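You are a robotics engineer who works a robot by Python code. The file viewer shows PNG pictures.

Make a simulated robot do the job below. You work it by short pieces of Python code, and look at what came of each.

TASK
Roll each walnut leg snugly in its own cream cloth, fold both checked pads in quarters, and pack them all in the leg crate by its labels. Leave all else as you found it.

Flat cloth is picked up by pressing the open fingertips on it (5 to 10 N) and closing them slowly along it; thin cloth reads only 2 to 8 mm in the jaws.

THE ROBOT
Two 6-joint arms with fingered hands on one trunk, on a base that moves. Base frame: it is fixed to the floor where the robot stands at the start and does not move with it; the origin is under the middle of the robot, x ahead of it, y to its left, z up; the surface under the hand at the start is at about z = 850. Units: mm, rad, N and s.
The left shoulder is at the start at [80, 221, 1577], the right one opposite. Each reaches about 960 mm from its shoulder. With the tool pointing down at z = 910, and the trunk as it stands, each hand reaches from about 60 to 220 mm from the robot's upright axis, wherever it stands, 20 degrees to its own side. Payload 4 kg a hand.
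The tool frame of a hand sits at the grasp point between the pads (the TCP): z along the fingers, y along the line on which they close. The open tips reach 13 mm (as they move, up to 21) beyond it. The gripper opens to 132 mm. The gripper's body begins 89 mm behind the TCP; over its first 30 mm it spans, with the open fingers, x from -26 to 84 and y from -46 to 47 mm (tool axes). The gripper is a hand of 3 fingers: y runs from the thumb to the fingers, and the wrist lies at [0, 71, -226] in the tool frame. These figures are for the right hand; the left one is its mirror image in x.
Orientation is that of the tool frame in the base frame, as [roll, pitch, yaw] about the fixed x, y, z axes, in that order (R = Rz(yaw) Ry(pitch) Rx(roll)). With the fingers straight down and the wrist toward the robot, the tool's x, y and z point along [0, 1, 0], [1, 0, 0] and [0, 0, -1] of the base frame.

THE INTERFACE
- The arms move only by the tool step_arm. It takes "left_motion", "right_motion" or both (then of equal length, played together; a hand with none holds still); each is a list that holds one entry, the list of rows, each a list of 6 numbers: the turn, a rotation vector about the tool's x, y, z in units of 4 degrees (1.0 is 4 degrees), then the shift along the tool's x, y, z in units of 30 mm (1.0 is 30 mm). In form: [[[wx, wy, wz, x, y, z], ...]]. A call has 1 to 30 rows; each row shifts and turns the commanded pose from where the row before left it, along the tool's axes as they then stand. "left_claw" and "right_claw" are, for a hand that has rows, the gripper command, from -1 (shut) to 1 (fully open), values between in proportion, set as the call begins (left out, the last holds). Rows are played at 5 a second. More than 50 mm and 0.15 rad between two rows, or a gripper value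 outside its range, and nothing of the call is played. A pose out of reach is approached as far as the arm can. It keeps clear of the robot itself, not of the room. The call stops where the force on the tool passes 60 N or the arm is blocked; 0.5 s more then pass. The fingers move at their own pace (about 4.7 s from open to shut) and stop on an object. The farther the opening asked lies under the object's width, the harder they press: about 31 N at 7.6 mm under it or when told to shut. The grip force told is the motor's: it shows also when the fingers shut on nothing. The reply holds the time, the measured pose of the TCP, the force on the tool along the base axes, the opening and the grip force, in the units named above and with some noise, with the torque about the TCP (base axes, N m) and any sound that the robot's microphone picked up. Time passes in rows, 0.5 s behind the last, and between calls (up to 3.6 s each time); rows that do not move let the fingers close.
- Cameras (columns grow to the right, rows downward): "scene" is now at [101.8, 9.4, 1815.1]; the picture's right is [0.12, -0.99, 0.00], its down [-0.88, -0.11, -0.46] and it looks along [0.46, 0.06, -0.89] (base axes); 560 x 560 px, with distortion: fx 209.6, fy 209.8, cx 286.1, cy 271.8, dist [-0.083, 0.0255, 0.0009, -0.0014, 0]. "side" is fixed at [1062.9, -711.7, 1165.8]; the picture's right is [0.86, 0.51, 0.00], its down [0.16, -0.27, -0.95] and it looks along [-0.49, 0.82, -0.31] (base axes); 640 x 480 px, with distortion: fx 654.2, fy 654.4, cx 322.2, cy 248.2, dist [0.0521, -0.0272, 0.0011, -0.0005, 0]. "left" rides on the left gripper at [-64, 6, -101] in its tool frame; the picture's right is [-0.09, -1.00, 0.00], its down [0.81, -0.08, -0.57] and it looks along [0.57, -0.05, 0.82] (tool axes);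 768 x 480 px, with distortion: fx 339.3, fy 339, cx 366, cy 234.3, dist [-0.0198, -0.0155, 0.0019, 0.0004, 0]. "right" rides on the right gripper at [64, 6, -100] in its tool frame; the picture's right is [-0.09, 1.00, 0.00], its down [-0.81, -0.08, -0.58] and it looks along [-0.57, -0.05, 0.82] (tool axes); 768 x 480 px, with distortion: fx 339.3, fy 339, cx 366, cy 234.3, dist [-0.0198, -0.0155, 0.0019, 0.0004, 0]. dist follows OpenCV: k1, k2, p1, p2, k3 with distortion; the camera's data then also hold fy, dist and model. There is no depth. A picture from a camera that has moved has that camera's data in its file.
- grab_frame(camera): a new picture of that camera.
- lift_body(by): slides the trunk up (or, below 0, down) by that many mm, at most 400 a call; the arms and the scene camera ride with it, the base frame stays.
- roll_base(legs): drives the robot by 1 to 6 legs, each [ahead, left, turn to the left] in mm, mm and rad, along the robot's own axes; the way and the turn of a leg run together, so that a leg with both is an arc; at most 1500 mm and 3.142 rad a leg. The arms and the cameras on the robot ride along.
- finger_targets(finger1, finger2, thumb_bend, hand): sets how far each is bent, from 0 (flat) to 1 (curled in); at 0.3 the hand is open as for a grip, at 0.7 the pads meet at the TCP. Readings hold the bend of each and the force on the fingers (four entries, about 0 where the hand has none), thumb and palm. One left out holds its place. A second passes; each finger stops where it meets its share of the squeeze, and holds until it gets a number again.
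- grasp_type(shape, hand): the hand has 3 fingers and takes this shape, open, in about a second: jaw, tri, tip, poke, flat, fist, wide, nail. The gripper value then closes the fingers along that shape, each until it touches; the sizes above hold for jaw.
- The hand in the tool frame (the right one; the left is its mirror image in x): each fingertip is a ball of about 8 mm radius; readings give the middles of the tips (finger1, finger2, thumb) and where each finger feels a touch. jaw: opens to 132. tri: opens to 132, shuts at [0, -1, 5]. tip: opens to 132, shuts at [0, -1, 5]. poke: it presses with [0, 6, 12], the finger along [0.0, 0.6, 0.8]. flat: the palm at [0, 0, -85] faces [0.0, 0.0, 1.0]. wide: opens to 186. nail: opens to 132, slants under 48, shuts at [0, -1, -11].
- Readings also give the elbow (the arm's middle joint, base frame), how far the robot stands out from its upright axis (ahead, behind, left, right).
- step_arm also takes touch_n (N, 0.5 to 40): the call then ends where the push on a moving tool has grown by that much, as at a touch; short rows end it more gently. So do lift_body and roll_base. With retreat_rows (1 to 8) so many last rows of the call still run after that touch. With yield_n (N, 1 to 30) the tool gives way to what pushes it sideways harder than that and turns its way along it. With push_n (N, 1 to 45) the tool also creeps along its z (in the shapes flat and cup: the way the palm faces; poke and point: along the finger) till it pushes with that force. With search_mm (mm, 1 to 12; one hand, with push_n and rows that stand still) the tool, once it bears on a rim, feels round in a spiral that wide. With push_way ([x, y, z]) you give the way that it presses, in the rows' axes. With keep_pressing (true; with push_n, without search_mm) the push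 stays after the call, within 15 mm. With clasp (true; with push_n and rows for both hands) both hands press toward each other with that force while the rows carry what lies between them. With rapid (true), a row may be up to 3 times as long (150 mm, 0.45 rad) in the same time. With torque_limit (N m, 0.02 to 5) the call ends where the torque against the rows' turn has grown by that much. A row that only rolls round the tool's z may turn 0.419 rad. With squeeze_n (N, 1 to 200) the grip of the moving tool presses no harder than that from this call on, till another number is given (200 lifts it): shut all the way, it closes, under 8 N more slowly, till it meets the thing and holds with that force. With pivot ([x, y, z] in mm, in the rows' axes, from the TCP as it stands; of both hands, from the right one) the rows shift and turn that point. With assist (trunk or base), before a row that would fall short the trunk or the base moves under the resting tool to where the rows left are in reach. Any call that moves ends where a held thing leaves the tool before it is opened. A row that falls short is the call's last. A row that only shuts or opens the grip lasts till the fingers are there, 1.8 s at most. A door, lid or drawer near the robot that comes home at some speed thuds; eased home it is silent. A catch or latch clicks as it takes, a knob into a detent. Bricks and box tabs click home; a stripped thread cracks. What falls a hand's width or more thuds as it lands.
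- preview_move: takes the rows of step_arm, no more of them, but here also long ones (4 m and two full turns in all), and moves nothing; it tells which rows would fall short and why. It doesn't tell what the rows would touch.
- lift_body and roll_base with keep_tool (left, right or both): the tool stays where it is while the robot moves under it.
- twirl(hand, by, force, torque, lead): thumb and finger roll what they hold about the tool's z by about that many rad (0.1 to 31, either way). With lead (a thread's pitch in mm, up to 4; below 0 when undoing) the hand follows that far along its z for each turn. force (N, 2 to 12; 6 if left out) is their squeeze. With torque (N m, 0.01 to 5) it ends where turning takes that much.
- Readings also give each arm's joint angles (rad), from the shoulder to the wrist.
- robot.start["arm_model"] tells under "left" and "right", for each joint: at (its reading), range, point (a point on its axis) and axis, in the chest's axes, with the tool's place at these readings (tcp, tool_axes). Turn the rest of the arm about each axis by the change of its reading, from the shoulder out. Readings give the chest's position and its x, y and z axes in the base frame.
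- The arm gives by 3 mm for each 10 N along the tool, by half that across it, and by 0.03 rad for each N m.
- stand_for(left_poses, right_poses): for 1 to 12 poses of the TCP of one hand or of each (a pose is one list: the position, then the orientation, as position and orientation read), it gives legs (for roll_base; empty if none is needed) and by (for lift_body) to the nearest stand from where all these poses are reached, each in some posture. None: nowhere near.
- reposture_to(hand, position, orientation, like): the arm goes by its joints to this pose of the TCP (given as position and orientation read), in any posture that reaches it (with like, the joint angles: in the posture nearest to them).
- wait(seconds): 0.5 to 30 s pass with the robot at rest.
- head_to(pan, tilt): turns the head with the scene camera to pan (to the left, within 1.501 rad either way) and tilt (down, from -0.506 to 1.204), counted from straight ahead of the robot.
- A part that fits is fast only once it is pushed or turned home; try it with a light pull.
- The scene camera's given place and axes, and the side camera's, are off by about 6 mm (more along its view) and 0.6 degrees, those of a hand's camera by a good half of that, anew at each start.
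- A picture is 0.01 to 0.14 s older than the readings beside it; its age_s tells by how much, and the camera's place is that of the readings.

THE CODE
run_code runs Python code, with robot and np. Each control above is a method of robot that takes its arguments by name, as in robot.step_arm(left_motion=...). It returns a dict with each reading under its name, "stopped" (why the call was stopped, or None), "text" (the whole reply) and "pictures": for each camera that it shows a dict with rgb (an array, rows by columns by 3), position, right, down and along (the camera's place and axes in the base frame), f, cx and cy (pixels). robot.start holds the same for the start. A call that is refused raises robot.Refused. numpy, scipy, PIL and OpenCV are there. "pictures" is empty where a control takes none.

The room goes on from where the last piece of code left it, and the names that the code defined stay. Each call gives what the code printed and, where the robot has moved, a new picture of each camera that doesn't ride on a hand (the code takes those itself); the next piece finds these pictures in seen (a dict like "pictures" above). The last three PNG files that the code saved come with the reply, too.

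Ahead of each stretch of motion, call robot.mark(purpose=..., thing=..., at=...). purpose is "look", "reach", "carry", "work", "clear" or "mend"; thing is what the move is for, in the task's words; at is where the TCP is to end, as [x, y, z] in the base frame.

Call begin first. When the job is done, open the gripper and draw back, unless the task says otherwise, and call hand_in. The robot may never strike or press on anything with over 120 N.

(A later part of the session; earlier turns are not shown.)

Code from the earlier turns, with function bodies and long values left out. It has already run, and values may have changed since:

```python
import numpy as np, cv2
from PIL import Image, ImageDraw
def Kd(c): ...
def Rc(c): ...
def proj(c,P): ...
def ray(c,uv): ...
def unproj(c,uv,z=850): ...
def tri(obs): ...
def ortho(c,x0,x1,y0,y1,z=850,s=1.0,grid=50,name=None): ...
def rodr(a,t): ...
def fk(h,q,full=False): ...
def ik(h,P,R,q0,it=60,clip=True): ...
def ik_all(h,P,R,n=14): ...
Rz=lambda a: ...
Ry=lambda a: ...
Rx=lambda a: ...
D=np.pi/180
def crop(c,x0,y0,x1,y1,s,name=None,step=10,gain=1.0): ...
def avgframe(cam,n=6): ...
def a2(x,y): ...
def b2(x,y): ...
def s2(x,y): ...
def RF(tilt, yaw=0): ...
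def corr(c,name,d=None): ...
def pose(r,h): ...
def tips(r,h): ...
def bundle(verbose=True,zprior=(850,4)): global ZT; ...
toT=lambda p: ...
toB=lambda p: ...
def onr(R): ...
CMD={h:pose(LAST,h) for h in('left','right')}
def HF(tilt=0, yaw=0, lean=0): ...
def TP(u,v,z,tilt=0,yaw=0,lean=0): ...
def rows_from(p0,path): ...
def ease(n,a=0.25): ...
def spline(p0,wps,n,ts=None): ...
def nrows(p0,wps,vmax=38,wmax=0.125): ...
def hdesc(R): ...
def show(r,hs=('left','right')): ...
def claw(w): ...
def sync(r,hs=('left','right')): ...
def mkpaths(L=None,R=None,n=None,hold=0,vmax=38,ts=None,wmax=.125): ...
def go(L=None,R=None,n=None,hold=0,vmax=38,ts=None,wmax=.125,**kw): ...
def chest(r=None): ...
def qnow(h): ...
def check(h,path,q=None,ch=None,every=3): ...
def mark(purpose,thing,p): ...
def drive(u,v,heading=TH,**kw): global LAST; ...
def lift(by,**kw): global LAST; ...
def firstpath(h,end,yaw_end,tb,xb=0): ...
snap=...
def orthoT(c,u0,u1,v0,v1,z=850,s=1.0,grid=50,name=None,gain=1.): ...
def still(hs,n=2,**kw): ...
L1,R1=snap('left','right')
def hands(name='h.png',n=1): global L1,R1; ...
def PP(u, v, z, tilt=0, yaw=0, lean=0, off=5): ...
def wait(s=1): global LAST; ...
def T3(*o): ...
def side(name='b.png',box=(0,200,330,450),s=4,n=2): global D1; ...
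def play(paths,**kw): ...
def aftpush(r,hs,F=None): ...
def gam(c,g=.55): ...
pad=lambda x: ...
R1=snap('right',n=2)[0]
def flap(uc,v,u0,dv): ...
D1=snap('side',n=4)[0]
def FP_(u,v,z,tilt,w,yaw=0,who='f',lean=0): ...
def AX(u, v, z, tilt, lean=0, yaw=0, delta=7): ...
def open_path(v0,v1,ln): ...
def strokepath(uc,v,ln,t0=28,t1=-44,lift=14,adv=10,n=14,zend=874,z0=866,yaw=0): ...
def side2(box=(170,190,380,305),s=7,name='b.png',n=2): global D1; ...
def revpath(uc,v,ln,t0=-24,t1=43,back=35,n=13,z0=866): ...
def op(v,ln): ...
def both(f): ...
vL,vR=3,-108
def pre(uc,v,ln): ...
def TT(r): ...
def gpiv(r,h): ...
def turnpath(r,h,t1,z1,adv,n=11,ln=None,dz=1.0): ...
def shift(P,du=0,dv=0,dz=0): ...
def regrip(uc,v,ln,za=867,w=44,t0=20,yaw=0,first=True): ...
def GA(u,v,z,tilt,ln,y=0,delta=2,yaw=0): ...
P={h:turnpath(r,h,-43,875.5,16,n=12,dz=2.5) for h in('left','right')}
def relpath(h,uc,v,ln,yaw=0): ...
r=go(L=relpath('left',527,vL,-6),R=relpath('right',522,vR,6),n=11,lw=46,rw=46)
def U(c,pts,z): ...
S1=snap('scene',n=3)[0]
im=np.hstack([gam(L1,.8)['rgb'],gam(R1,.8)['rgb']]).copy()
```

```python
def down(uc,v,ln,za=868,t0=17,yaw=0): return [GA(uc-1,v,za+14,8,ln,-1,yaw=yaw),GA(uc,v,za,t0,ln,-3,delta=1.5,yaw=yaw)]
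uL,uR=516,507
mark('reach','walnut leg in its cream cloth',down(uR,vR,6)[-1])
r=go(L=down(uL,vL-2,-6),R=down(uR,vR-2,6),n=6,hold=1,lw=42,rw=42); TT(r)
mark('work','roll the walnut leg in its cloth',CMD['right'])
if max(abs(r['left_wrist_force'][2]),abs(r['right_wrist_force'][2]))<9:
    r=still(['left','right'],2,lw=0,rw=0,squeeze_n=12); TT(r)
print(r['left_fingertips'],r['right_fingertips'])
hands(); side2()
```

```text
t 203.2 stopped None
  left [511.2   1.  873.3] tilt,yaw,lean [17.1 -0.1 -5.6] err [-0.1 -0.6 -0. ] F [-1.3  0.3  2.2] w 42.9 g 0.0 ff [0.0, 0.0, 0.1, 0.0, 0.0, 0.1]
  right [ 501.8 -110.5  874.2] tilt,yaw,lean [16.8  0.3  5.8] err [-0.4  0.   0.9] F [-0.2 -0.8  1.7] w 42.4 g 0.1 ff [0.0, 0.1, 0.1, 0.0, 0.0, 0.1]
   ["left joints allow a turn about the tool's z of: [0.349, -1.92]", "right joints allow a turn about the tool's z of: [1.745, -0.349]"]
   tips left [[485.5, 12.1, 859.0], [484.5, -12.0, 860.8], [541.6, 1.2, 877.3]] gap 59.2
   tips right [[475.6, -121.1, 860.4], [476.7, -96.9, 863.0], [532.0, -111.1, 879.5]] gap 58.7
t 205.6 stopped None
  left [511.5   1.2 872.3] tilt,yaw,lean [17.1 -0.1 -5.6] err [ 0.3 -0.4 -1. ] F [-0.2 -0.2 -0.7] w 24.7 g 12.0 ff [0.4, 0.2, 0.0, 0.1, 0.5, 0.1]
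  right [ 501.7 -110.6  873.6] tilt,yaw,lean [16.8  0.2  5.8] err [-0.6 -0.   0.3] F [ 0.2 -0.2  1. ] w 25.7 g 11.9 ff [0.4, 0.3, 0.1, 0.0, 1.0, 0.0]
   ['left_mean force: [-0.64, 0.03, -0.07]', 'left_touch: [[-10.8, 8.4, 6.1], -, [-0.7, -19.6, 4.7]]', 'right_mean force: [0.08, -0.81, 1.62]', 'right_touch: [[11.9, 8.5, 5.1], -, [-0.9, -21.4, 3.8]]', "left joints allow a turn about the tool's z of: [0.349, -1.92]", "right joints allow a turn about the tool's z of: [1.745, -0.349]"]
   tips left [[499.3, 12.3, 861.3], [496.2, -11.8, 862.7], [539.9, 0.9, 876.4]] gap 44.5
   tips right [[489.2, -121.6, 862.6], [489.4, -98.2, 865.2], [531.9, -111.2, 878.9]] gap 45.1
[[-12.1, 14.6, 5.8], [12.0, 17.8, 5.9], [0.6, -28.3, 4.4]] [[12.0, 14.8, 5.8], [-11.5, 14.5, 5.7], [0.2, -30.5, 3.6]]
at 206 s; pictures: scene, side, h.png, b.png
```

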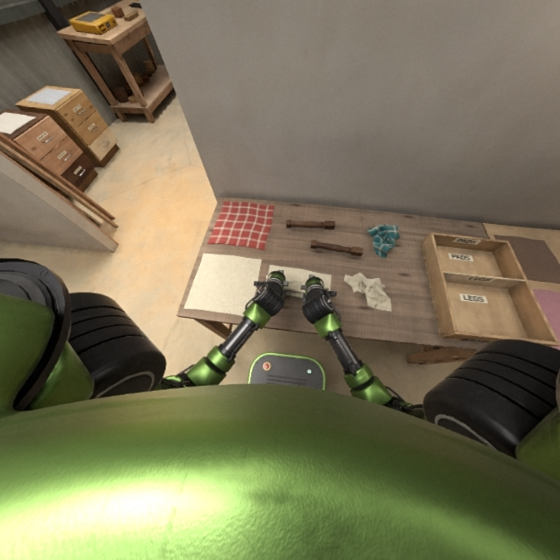

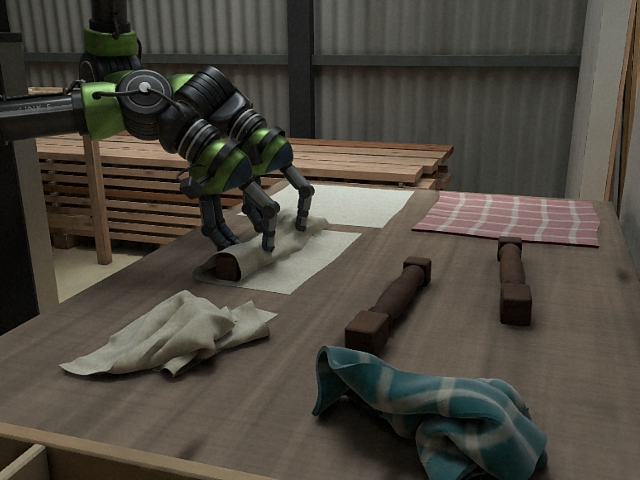

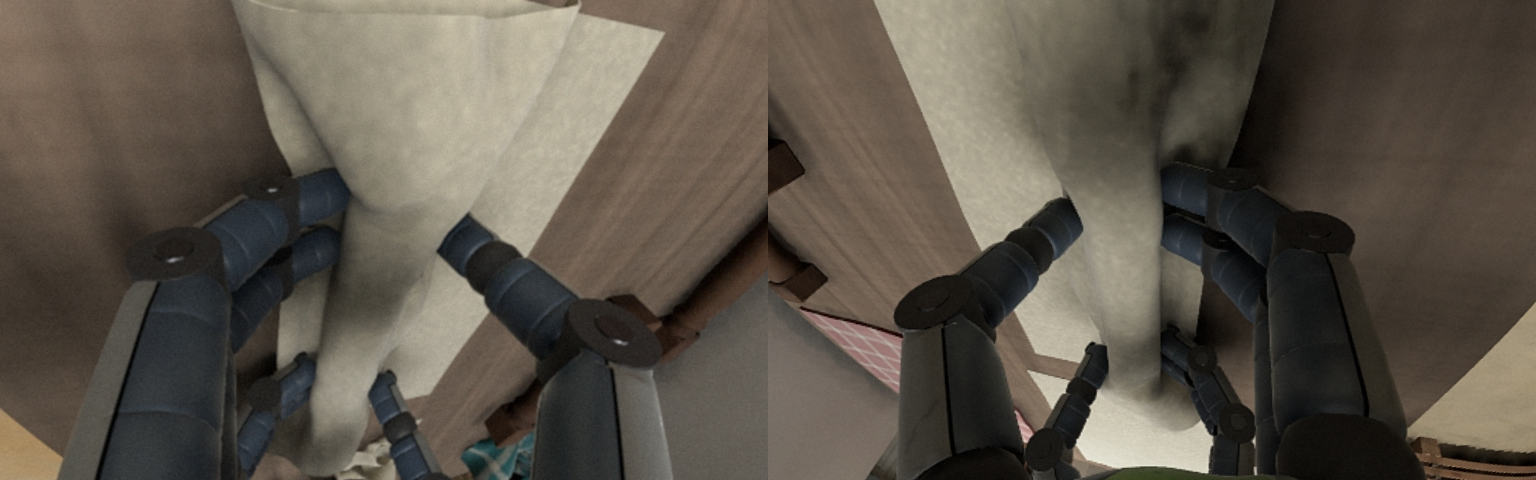

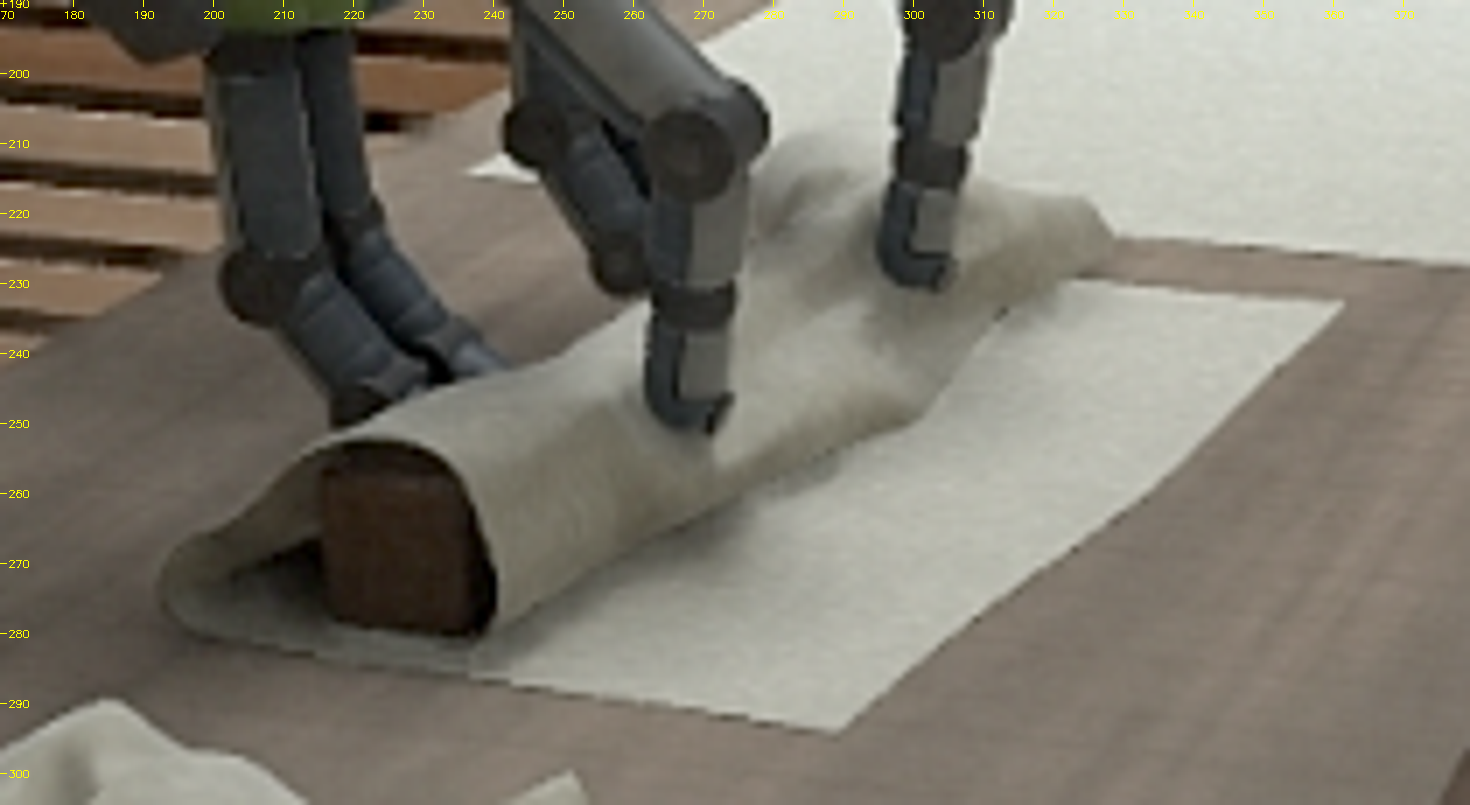

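```python
def turnpath(r,h,t1,z1,adv,n=11,dz=1.0,hop=0,pw=1.3):
    p,R=CMD[h]; piv=gpiv(r,h)+[0,0,dz]; a0=toT(p+R@piv); t0,yw,l0=hdesc(R); out=[]
    for s_ in ease(n,.25):
        th=s_*abs(t0-t1)*D; thE=abs(t0-t1)*D; hz=lambda a:16*(np.sin(a)+np.cos(a)-1)
        a=a0+[adv*s_**pw,0,hz(th)+s_**.7*(z1-a0[2]-hz(thE))+hop*np.sin(np.pi*s_**.8)]
        Rn=HF(t0+(t1-t0)*s_,yw,l0); out.append((toB(a)-Rn@piv,Rn))
    print(h,'axis',a0.round(1),'->',a.round(1)); return out
P={h:turnpath(r,h,-45,877,-24,n=13,dz=1.5,hop=7) for h in('left','right')}
mark('work','roll the walnut leg in its cloth',P['right'][-1])
r=play(P); TT(r)
hands(); side2()
```

```text
left axis [519.    1.1 868.8] -> [495.    1.1 877. ]
right axis [ 511.6 -110.2  869.7] -> [ 487.6 -110.2  877. ]
t 208.8 stopped None
  left [496.    2.3 884.4] tilt,yaw,lean [-45.2   0.2  -5.9] err [ 0.6  0.2 -1.5] F [ 0.6 -3.6  1.6] w 23.4 g 12.2 ff [1.1, 0.0, 0.0, 0.0, 2.9, 0.0]
  right [ 486.2 -111.5  887.3] tilt,yaw,lean [-45.4  -0.    5.8] err [-0.2 -0.3  0.4] F [ 1.5  2.6 -1.3] w 26.5 g 12.3 ff [0.6, 0.2, 0.0, 0.0, 1.1, 0.1]
   ['left_touch: [[-10.8, 8.1, 6.8], -, [0.0, -19.3, 6.9]]', 'right_touch: [[11.9, 7.5, 6.8], -, [-1.7, -22.4, 8.7]]', "left joints allow a turn about the tool's z of: [0.175, -0.873]", "right joints allow a turn about the tool's z of: [0.698, -0.175]"]
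   tips left [[481.5, 14.9, 889.3], [482.1, -9.0, 893.2], [511.4, 0.2, 863.4]] gap 40.7
   tips right [[471.6, -124.1, 892.5], [473.1, -100.0, 894.4], [505.1, -109.2, 863.2]] gap 44.6
at 209 s; pictures: scene, side, h.png, b.png
```

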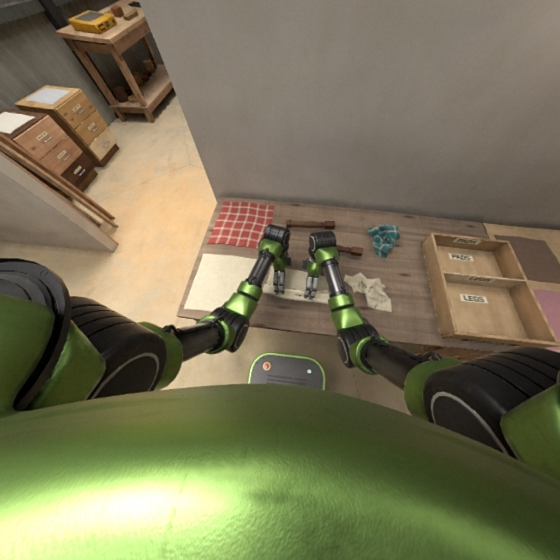

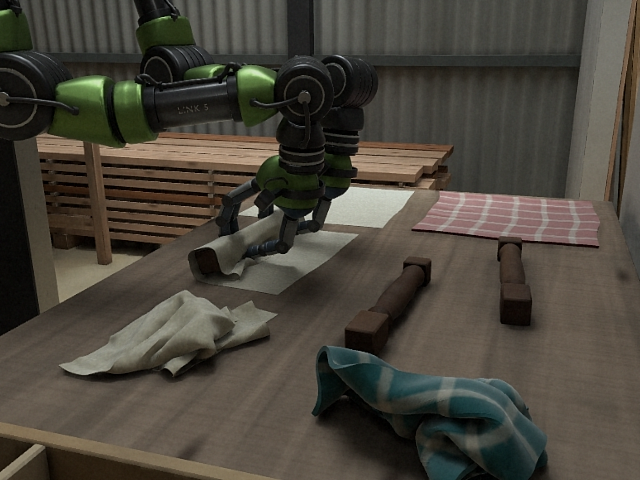

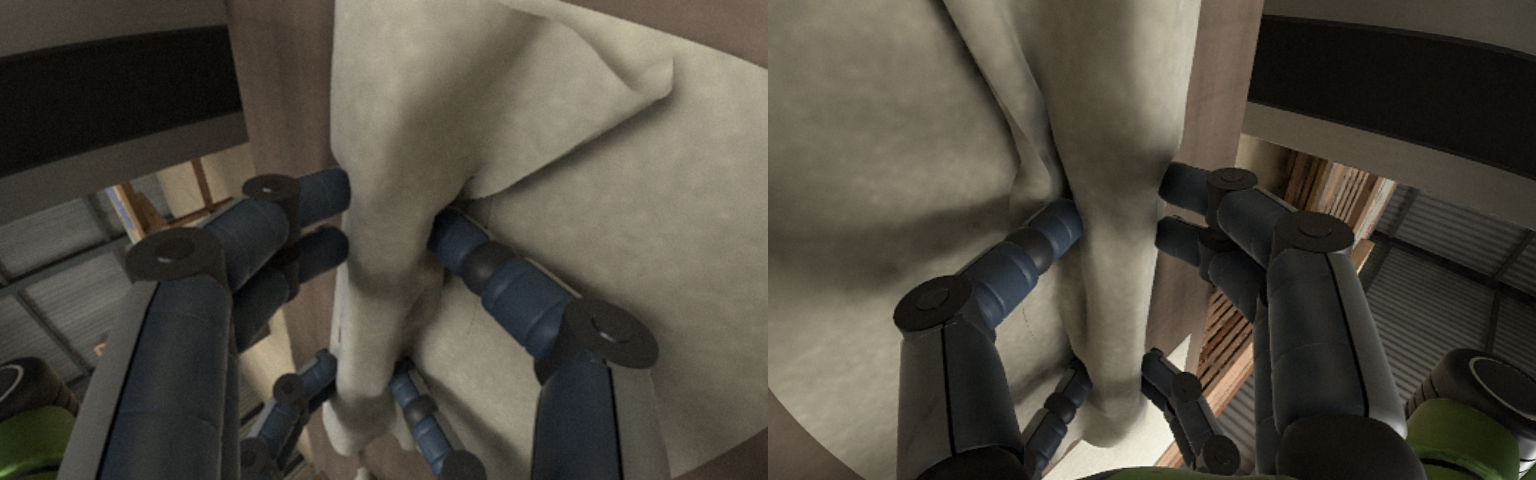

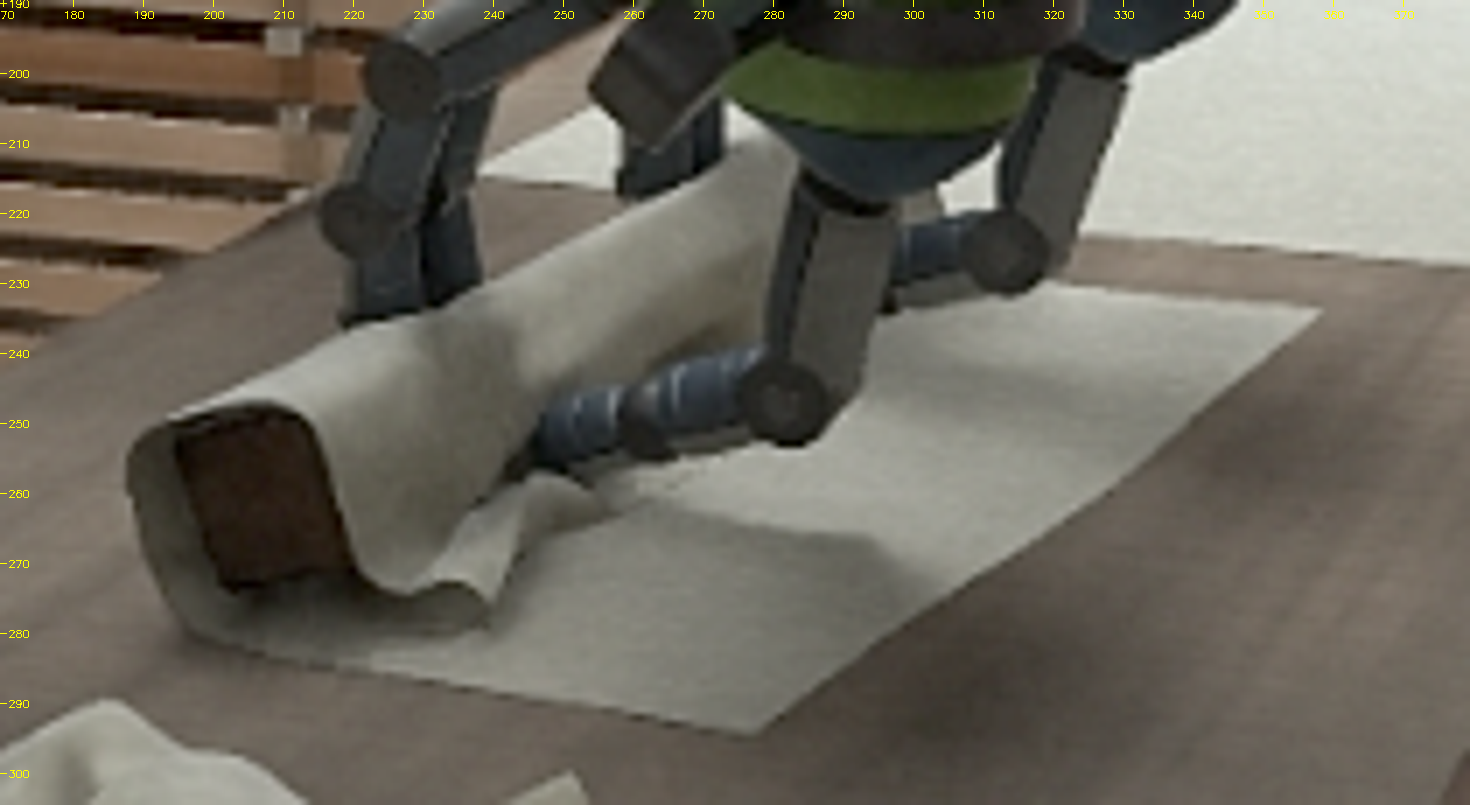

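```python
def relpath(h,uc,v,ln,yaw=0,za=889):
    return [shift(CMD[h],6,0,3),shift(CMD[h],13,0,6),GA(uc+6,v,za,-20,ln,0,yaw=yaw),GA(uc-1,v,za,0,ln,0,yaw=yaw)]
r=go(L=relpath('left',498,vL-2,-6),R=relpath('right',488,vR-2,6),n=11,lw=46,rw=46); TT(r)
def ov(us=(475,490,505),z=868,name='h.png'):
    im=np.hstack([gam(L1,.8)['rgb'],gam(R1,.8)['rgb']]).copy()
    vc=(toT(CMD['left'][0])[1]+toT(CMD['right'][0])[1])/2
    for c,off in((L1,0),(R1,768)):
        for uu,col in zip(us,((255,0,0),(0,255,0),(0,0,255))):
            for p in proj(c,np.array([toB([uu,v,z]) for v in vc+np.arange(-130,131,10)])):
                if 0<=p[0]<768 and 0<=p[1]<480: cv2.circle(im,(int(p[0])+off,int(p[1])),1,col,-1)
    Image.fromarray(im).save(name)
hands(); ov(); side2()
```

```text
t 211.6 stopped None
  left [498.1   1.7 894.2] tilt,yaw,lean [ 0.   0.2 -5.6] err [ 1.1 -0.  -1.8] F [ 0.3 -0.7 -0.3] w 45.5 g 0.1 ff [0.1, 0.1, 0.1, 0.0, 0.0, 0.0]
  right [ 487.1 -111.1  896.5] tilt,yaw,lean [-0.3  0.2  5.8] err [ 0.1 -0.3  0.5] F [ 0.9 -0.5  1.2] w 45.5 g 0.1 ff [0.0, 0.0, 0.0, 0.0, 0.0, 0.0]
   ["left joints allow a turn about the tool's z of: [0.175, -1.396]", "right joints allow a turn about the tool's z of: [1.396, -0.349]"]
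   tips left [[466.3, 12.9, 888.2], [467.7, -11.2, 890.6], [529.8, 1.3, 890.7]] gap 62.8
   tips right [[457.3, -122.4, 891.3], [457.0, -99.1, 892.7], [518.8, -110.3, 893.2]] gap 61.6
at 212 s; pictures: scene, side, h.png, b.png
```

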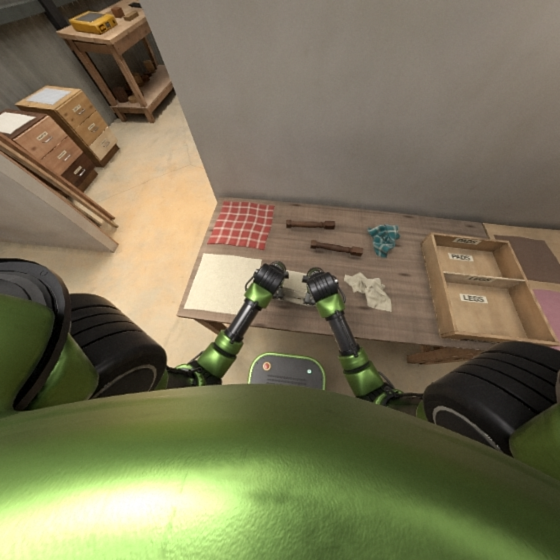

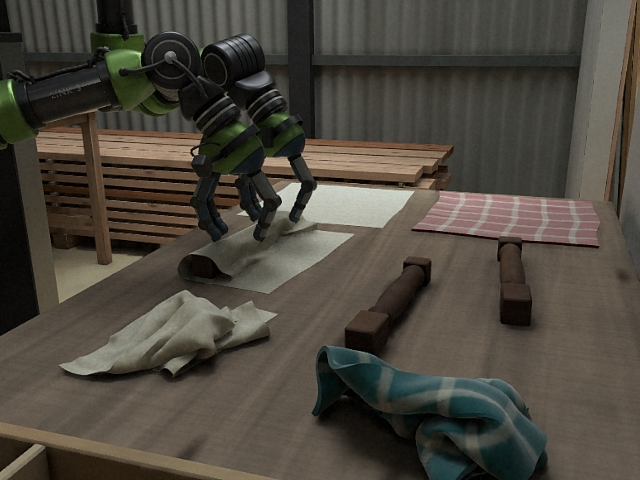

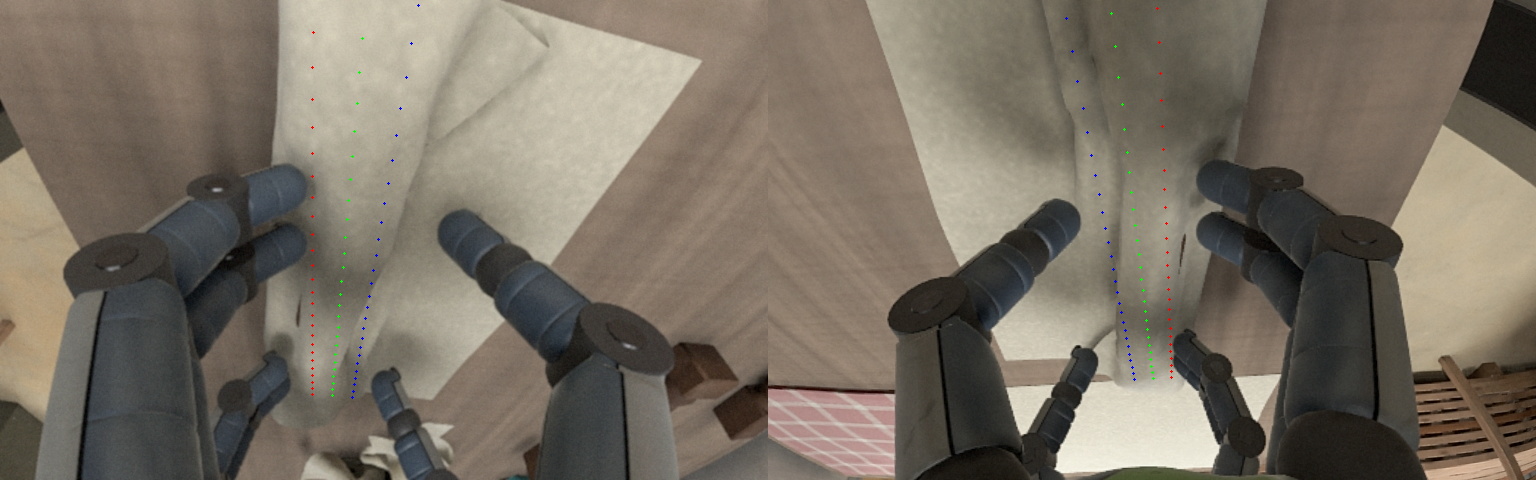

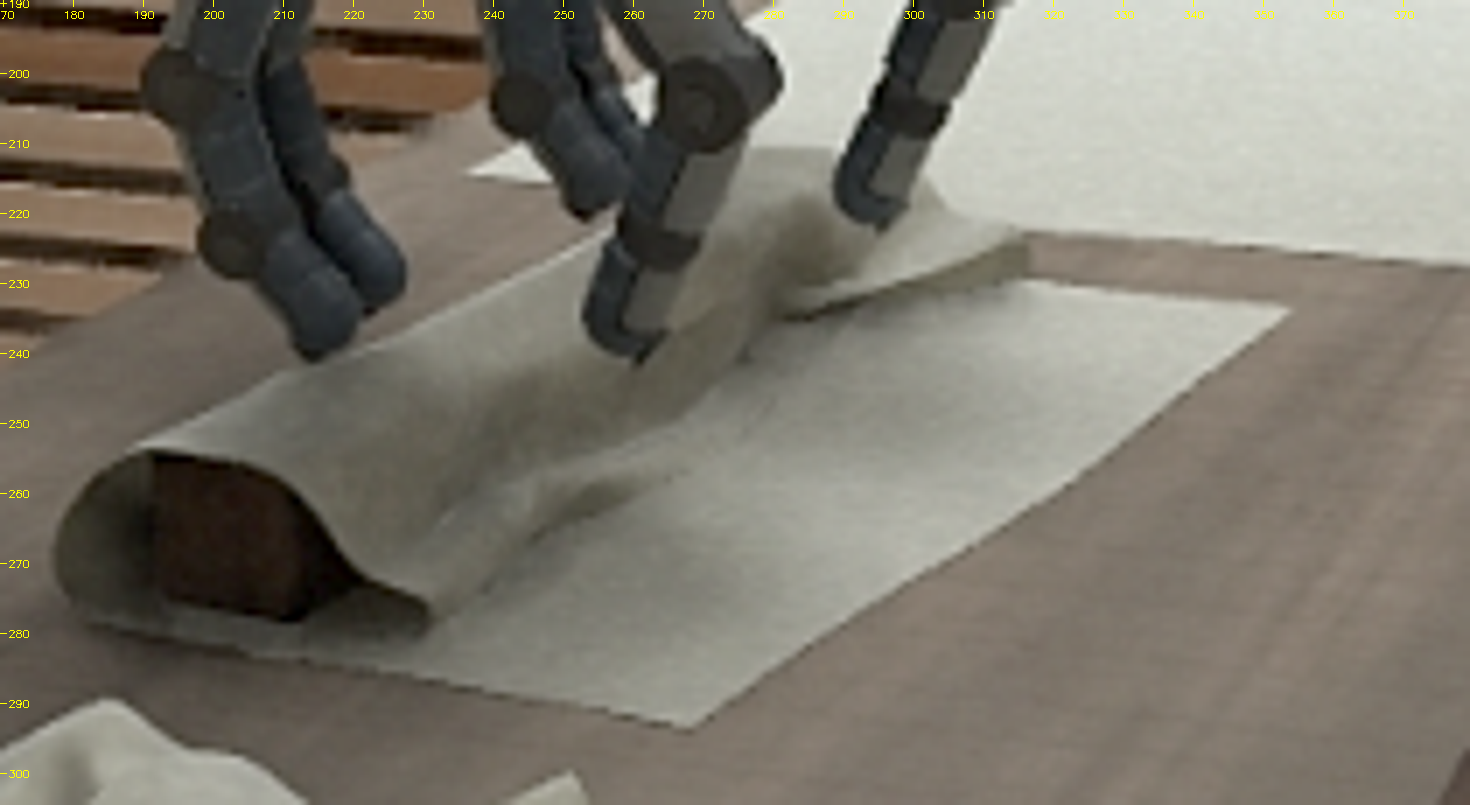

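```python
print(U(D1,[(193,275),(211,278.5),(268,293.5),(353.5,233.5),(180,277),(231,278),(316,229)],852))
print('L front',U(L1,[(450,10),(428,130),(395,240),(355,340)],864))
print('R front',U(R1,[(1095-768,60),(1115-768,150),(1120-768,240),(1118-768,340)],864))
print('slit',T3((L1,(298.5,312)),(R1,(1183-768,250))))
print('L corner',U(L1,[(701,61),(548,45)],852),'R',U(R1,[(1005-768,358)],852))
print(HF(0,-6,0)[:,1], toT(HF(0,-6,0)[:,1]))
```

```text
[[453.3, -187.8, 852.0], [482.9, -192.9, 852.0], [576.1, -220.4, 852.0], [610.6, 58.5, 852.0], [440.3, -199.5, 852.0], [507.7, -183.7, 852.0], [543.9, 65.9, 852.0]]
L front [[515.2, 65.2, 864.0], [516.8, 27.3, 864.0], [513.2, -27.3, 864.0], [501.3, -113.1, 864.0]]
R front [[498.1, -160.1, 864.0], [495.4, -124.0, 864.0], [499.4, -72.3, 864.0], [512.0, 22.6, 864.0]]
slit (array([468.2, -72.7, 875.3]), array([0.6, 0.6]))
L corner [[613.9, 61.5, 852.0], [554.4, 57.9, 852.0]] R [[611.1, 59.2, 852.0]]
[-0.99 -0.12  0.  ] [-0.99  0.1   0.  ]
at 212 s; pictures: none, as the robot has not moved
```

```python
uL,uR=489.5,476.5; vL,vR=-1,-112
def downb(uc,v,ln,za=867.3,t0=-15,yaw=-6): return [GA(uc+1,v,za+15,-7,ln,-1,yaw=yaw),GA(uc,v,za,t0,ln,-2,delta=2,yaw=yaw)]
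mark('mend','walnut leg in its cream cloth',downb(uR,vR,6)[-1])
r=go(L=downb(uL,vL,-6),R=downb(uR,vR,6),n=6,hold=1,lw=43,rw=43); TT(r)
if max(abs(r['left_wrist_force'][2]),abs(r['right_wrist_force'][2]))<9:
    r=still(['left','right'],2,lw=0,rw=0,squeeze_n=12); TT(r)
print(r['left_fingertips'],r['right_fingertips'])
hands(); side2((150,190,360,305))
```

```text
t 213.4 stopped None
  left [490.   -0.2 873.3] tilt,yaw,lean [-15.1  -5.6  -5.7] err [ 0.5  0.1 -1.2] F [ 0.5 -0.8  0.4] w 43.9 g 0.1 ff [0.0, 0.1, 0.0, 0.1, 0.0, 0.0]
  right [ 475.4 -113.7  875.2] tilt,yaw,lean [-15.3  -5.8   6.1] err [-0.9 -0.9  0.7] F [ 0.1 -0.5 -0.1] w 43.4 g 0.0 ff [0.0, 0.0, 0.0, 0.1, 0.1, 0.1]
   ["left joints allow a turn about the tool's z of: [0.0, -1.222]", "right joints allow a turn about the tool's z of: [1.047, -0.349]"]
   tips left [[460.6, 15.0, 875.2], [459.7, -9.8, 877.1], [518.5, -3.5, 861.3]] gap 60.5
   tips right [[445.1, -122.8, 876.8], [448.1, -99.1, 879.5], [503.8, -114.5, 863.3]] gap 59.2
t 215.8 stopped None
  left [490.4  -0.2 872.8] tilt,yaw,lean [-15.1  -5.7  -5.7] err [ 0.9  0.1 -1.7] F [0.4 0.  0.7] w 27.3 g 11.9 ff [0.3, 0.1, 0.0, 0.0, 1.5, 0.1]
  right [ 475.9 -113.7  875.4] tilt,yaw,lean [-15.4  -5.9   6. ] err [-0.4 -0.9  0.9] F [-0.3 -1.2  2. ] w 25.2 g 12.1 ff [0.7, 0.3, 0.0, 0.0, 1.5, 0.1]
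   ['left_mean force: [-0.23, -0.15, 1.3]', 'left_touch: [-, -, [0.2, -18.2, 6.3]]', 'right_mean force: [0.04, -0.8, 1.38]', 'right_touch: [[12.2, 12.7, 6.2], -, [0.6, -19.4, 6.8]]', "left joints allow a turn about the tool's z of: [0.0, -1.222]", "right joints allow a turn about the tool's z of: [1.047, -0.349]"]
   tips left [[472.1, 13.8, 871.7], [467.6, -9.7, 873.6], [514.3, -3.1, 862.5]] gap 45.8
   tips right [[453.3, -122.9, 873.4], [458.1, -99.8, 875.8], [499.9, -114.9, 863.4]] gap 45.8
[[-12.1, 18.9, 5.0], [11.8, 20.9, 6.0], [-0.5, -25.9, 3.7]] [[11.7, 20.6, 6.4], [-11.9, 18.3, 5.9], [0.0, -26.3, 5.3]]
at 216 s; pictures: scene, side, h.png, b.png
```

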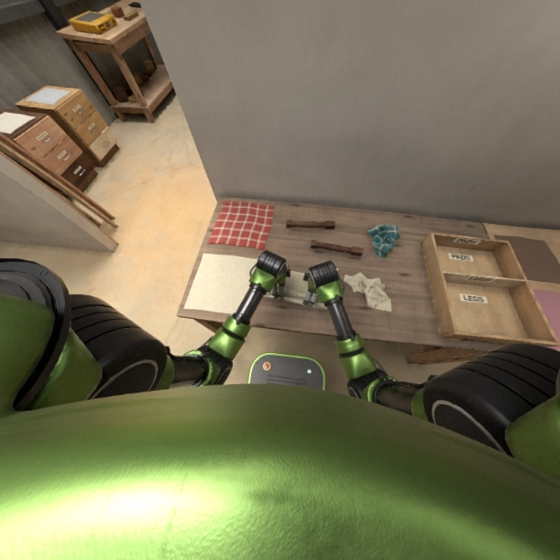

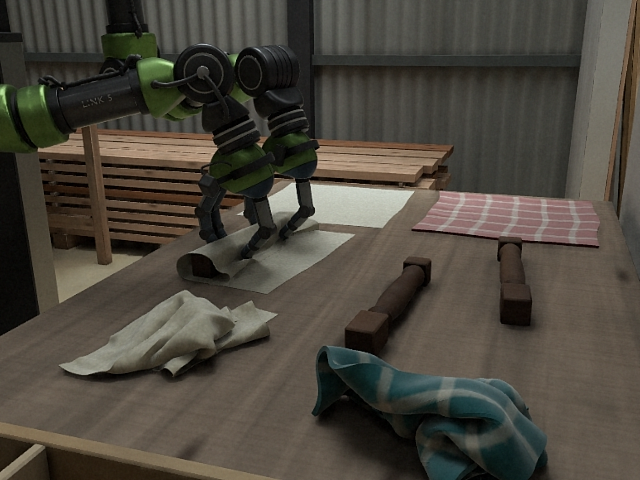

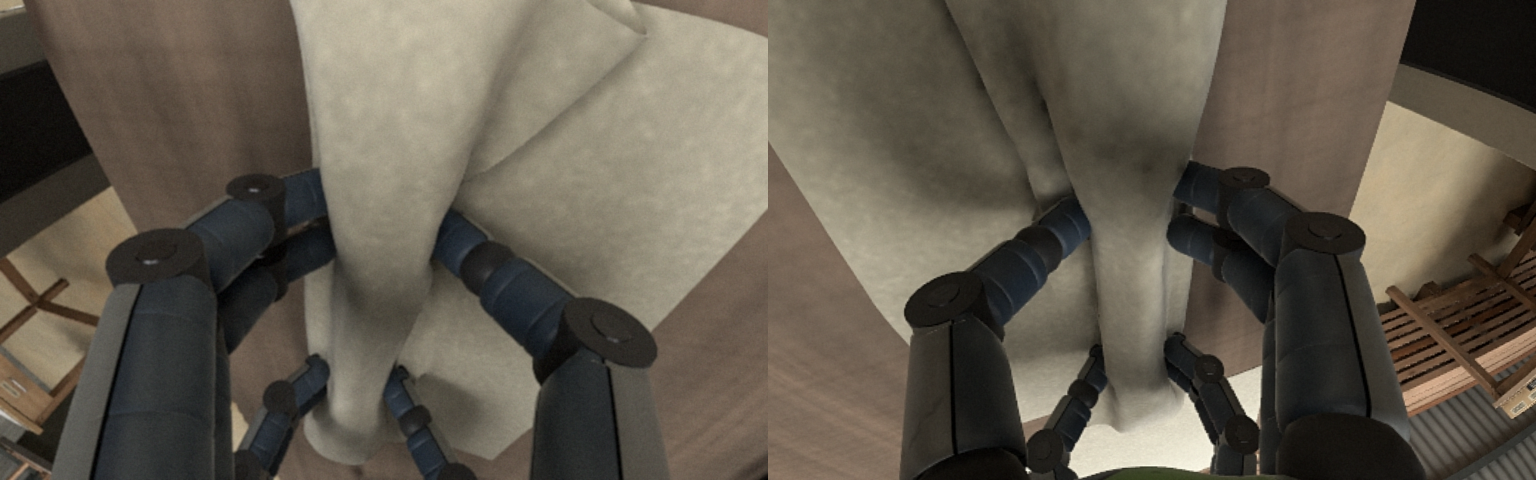

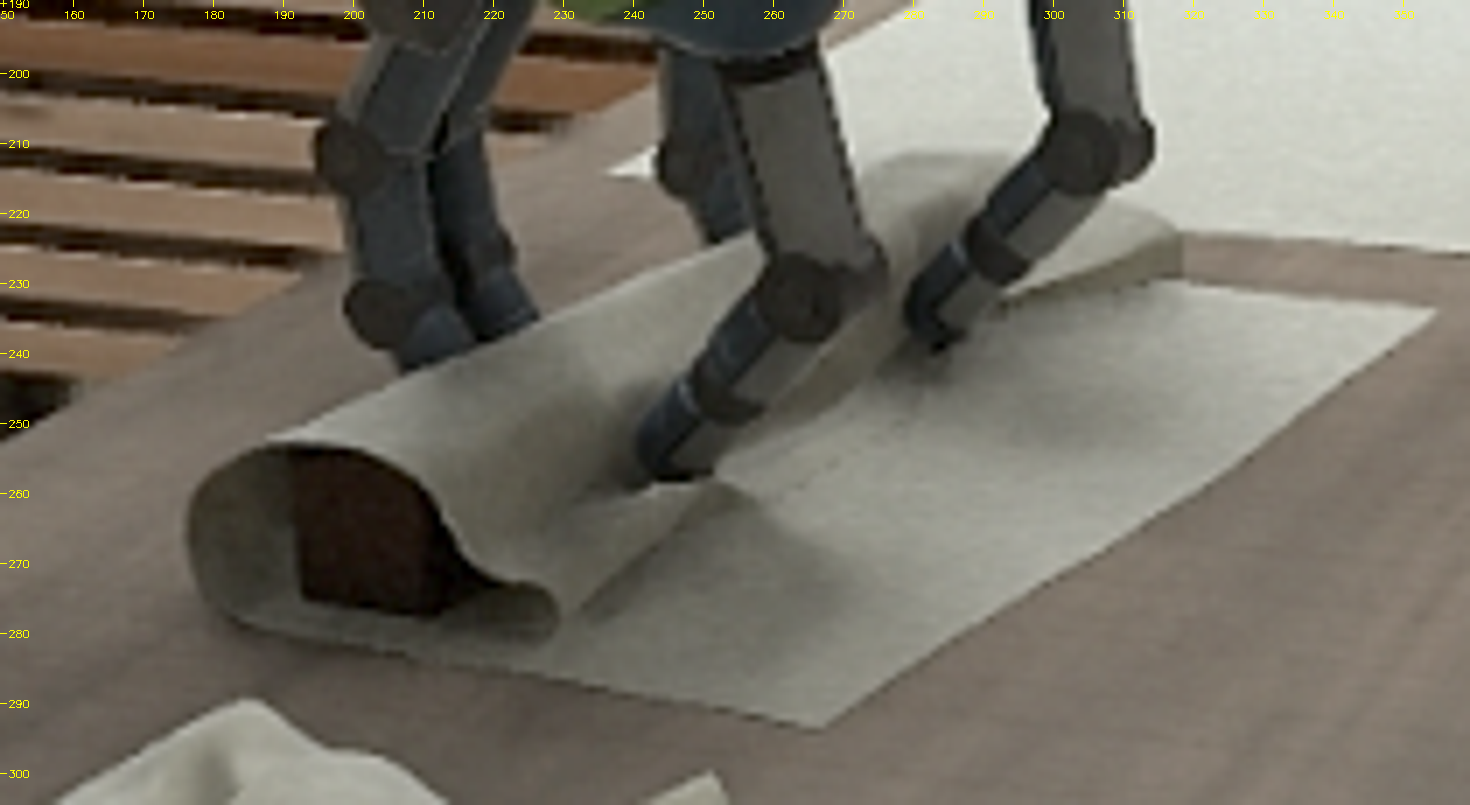

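```python
P={h:turnpath(r,h,44,876.5,-33,n=13,dz=1.0,hop=3,pw=1.0) for h in('left','right')}
for h in P: check(h,P[h],every=20)
r=play(P); TT(r)
hands(); side2((130,190,340,305))
```

```text
left axis [490.8  -1.  868.4] -> [457.8  -1.  876.5]
right axis [ 477.9 -112.1  867.2] -> [ 444.9 -112.1  876.5]
left 0 [-0.38 -0.08  1.88 -0.03 -1.33 -2.84]  dq 0.02
left 12 [-0.91 -0.56  1.89 -1.66 -0.8  -1.23]  dq 0.05
right 0 [-0.46 -0.1   1.9  -0.16 -1.35 -2.56]  dq 0.02
right 12 [-1.16 -0.45  1.83 -1.52 -1.24 -1.3 ]  dq 0.03
t 218.9 stopped None
  left [452.    0.4 877.4] tilt,yaw,lean [44.4 -5.8 -5.4] err [ 0.1  0.5 -1. ] F [-0.7  1.2 -2.3] w 27.0 g 11.8 ff [0.0, 0.0, 0.0, 0.0, 0.6, 0.0]
  right [ 436.6 -112.   879.4] tilt,yaw,lean [44.  -5.8  5.6] err [-1.2 -0.4  0.5] F [ 0.1 -2.5  0.2] w 25.2 g 12.1 ff [0.4, 0.4, 0.0, 0.0, 1.1, 0.1]
   ['left_touch: [-, -, [-0.7, -18.0, 7.4]]', 'right_touch: [[11.1, 11.8, 8.7], -, [1.0, -18.3, 7.3]]', "left joints allow a turn about the tool's z of: [0.698, -5.236]", "right joints allow a turn about the tool's z of: [4.712, -1.047]"]
   tips left [[443.7, 11.1, 860.2], [439.9, -12.0, 859.7], [472.3, -0.1, 891.6]] gap 44.0
   tips right [[427.2, -121.6, 861.6], [428.9, -97.3, 863.0], [457.8, -115.7, 894.5]] gap 44.2
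at 219 s; pictures: scene, side, h.png, b.png
```

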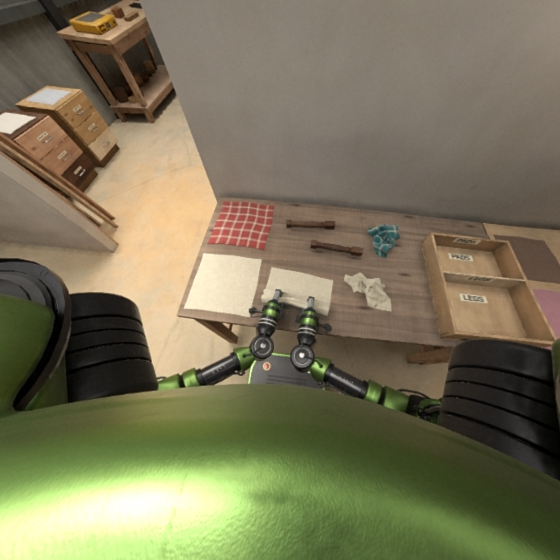

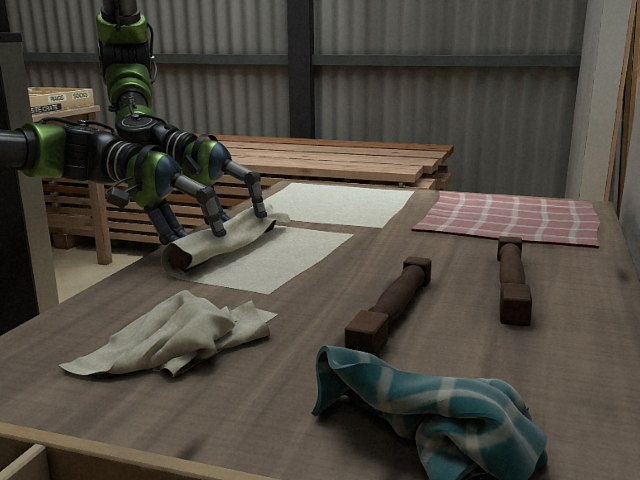

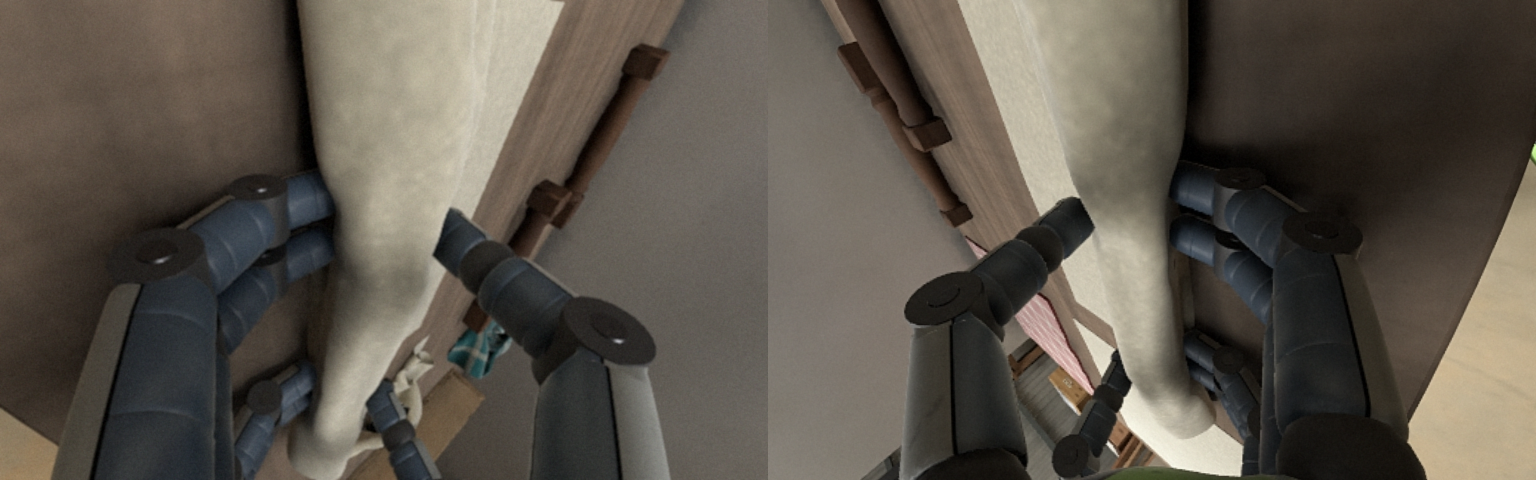

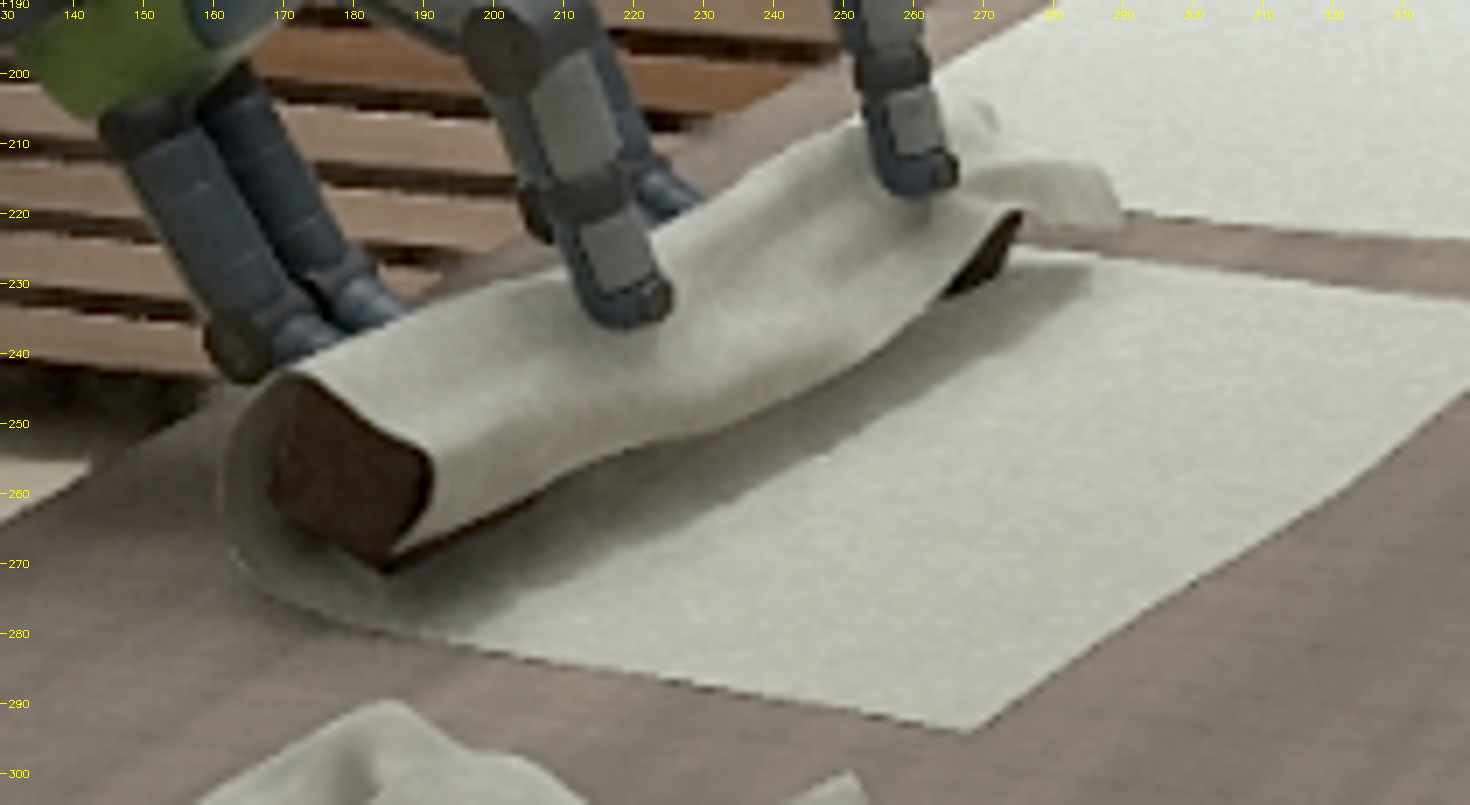

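```python
def rot_about(h,r,dt,du=0,dz=0):
    p,R=CMD[h]; piv=gpiv(r,h); t,yw,l=hdesc(R); Rn=HF(t+dt,yw,l); return (p+R@piv+toB([du,0,0])+[0,0,dz]-Rn@piv,Rn)
r=go(L=rot_about('left',r,-1,-2,-3),R=rot_about('right',r,-1,-2,-5.5),n=2); TT(r)
side2((130,190,340,305))
```

```text
t 220.1 stopped None
  left [450.   -0.  875.8] tilt,yaw,lean [43.4 -5.9 -5.6] err [0.2 0.2 0.3] F [-0.   2.2  0.8] w 27.3 g 5.2 ff [0.6, 0.1, 0.1, 0.0, 0.8, 0.0]
  right [ 434.6 -112.1  875.9] tilt,yaw,lean [43.3 -5.9  5.8] err [-1.3 -0.4  2.4] F [ 1.4 -2.5  6.9] w 25.2 g 12.5 ff [0.8, 0.2, 0.0, 0.1, 1.8, 0.1]
   ['left_touch: [[-11.7, 39.8, -3.9], -, [-0.3, -18.1, 7.0]]', 'right_touch: [[11.5, 10.4, 7.1], -, [1.0, -19.2, 7.8]]', "left joints allow a turn about the tool's z of: [0.698, -5.411]", "right joints allow a turn about the tool's z of: [4.712, -1.047]"]
   tips left [[442.9, 10.8, 859.7], [439.0, -13.1, 859.8], [472.2, -0.7, 890.6]] gap 43.9
   tips right [[424.9, -121.6, 858.1], [426.6, -97.3, 859.6], [455.9, -115.8, 890.7]] gap 44.2
at 220 s; pictures: scene, side, b.png
```

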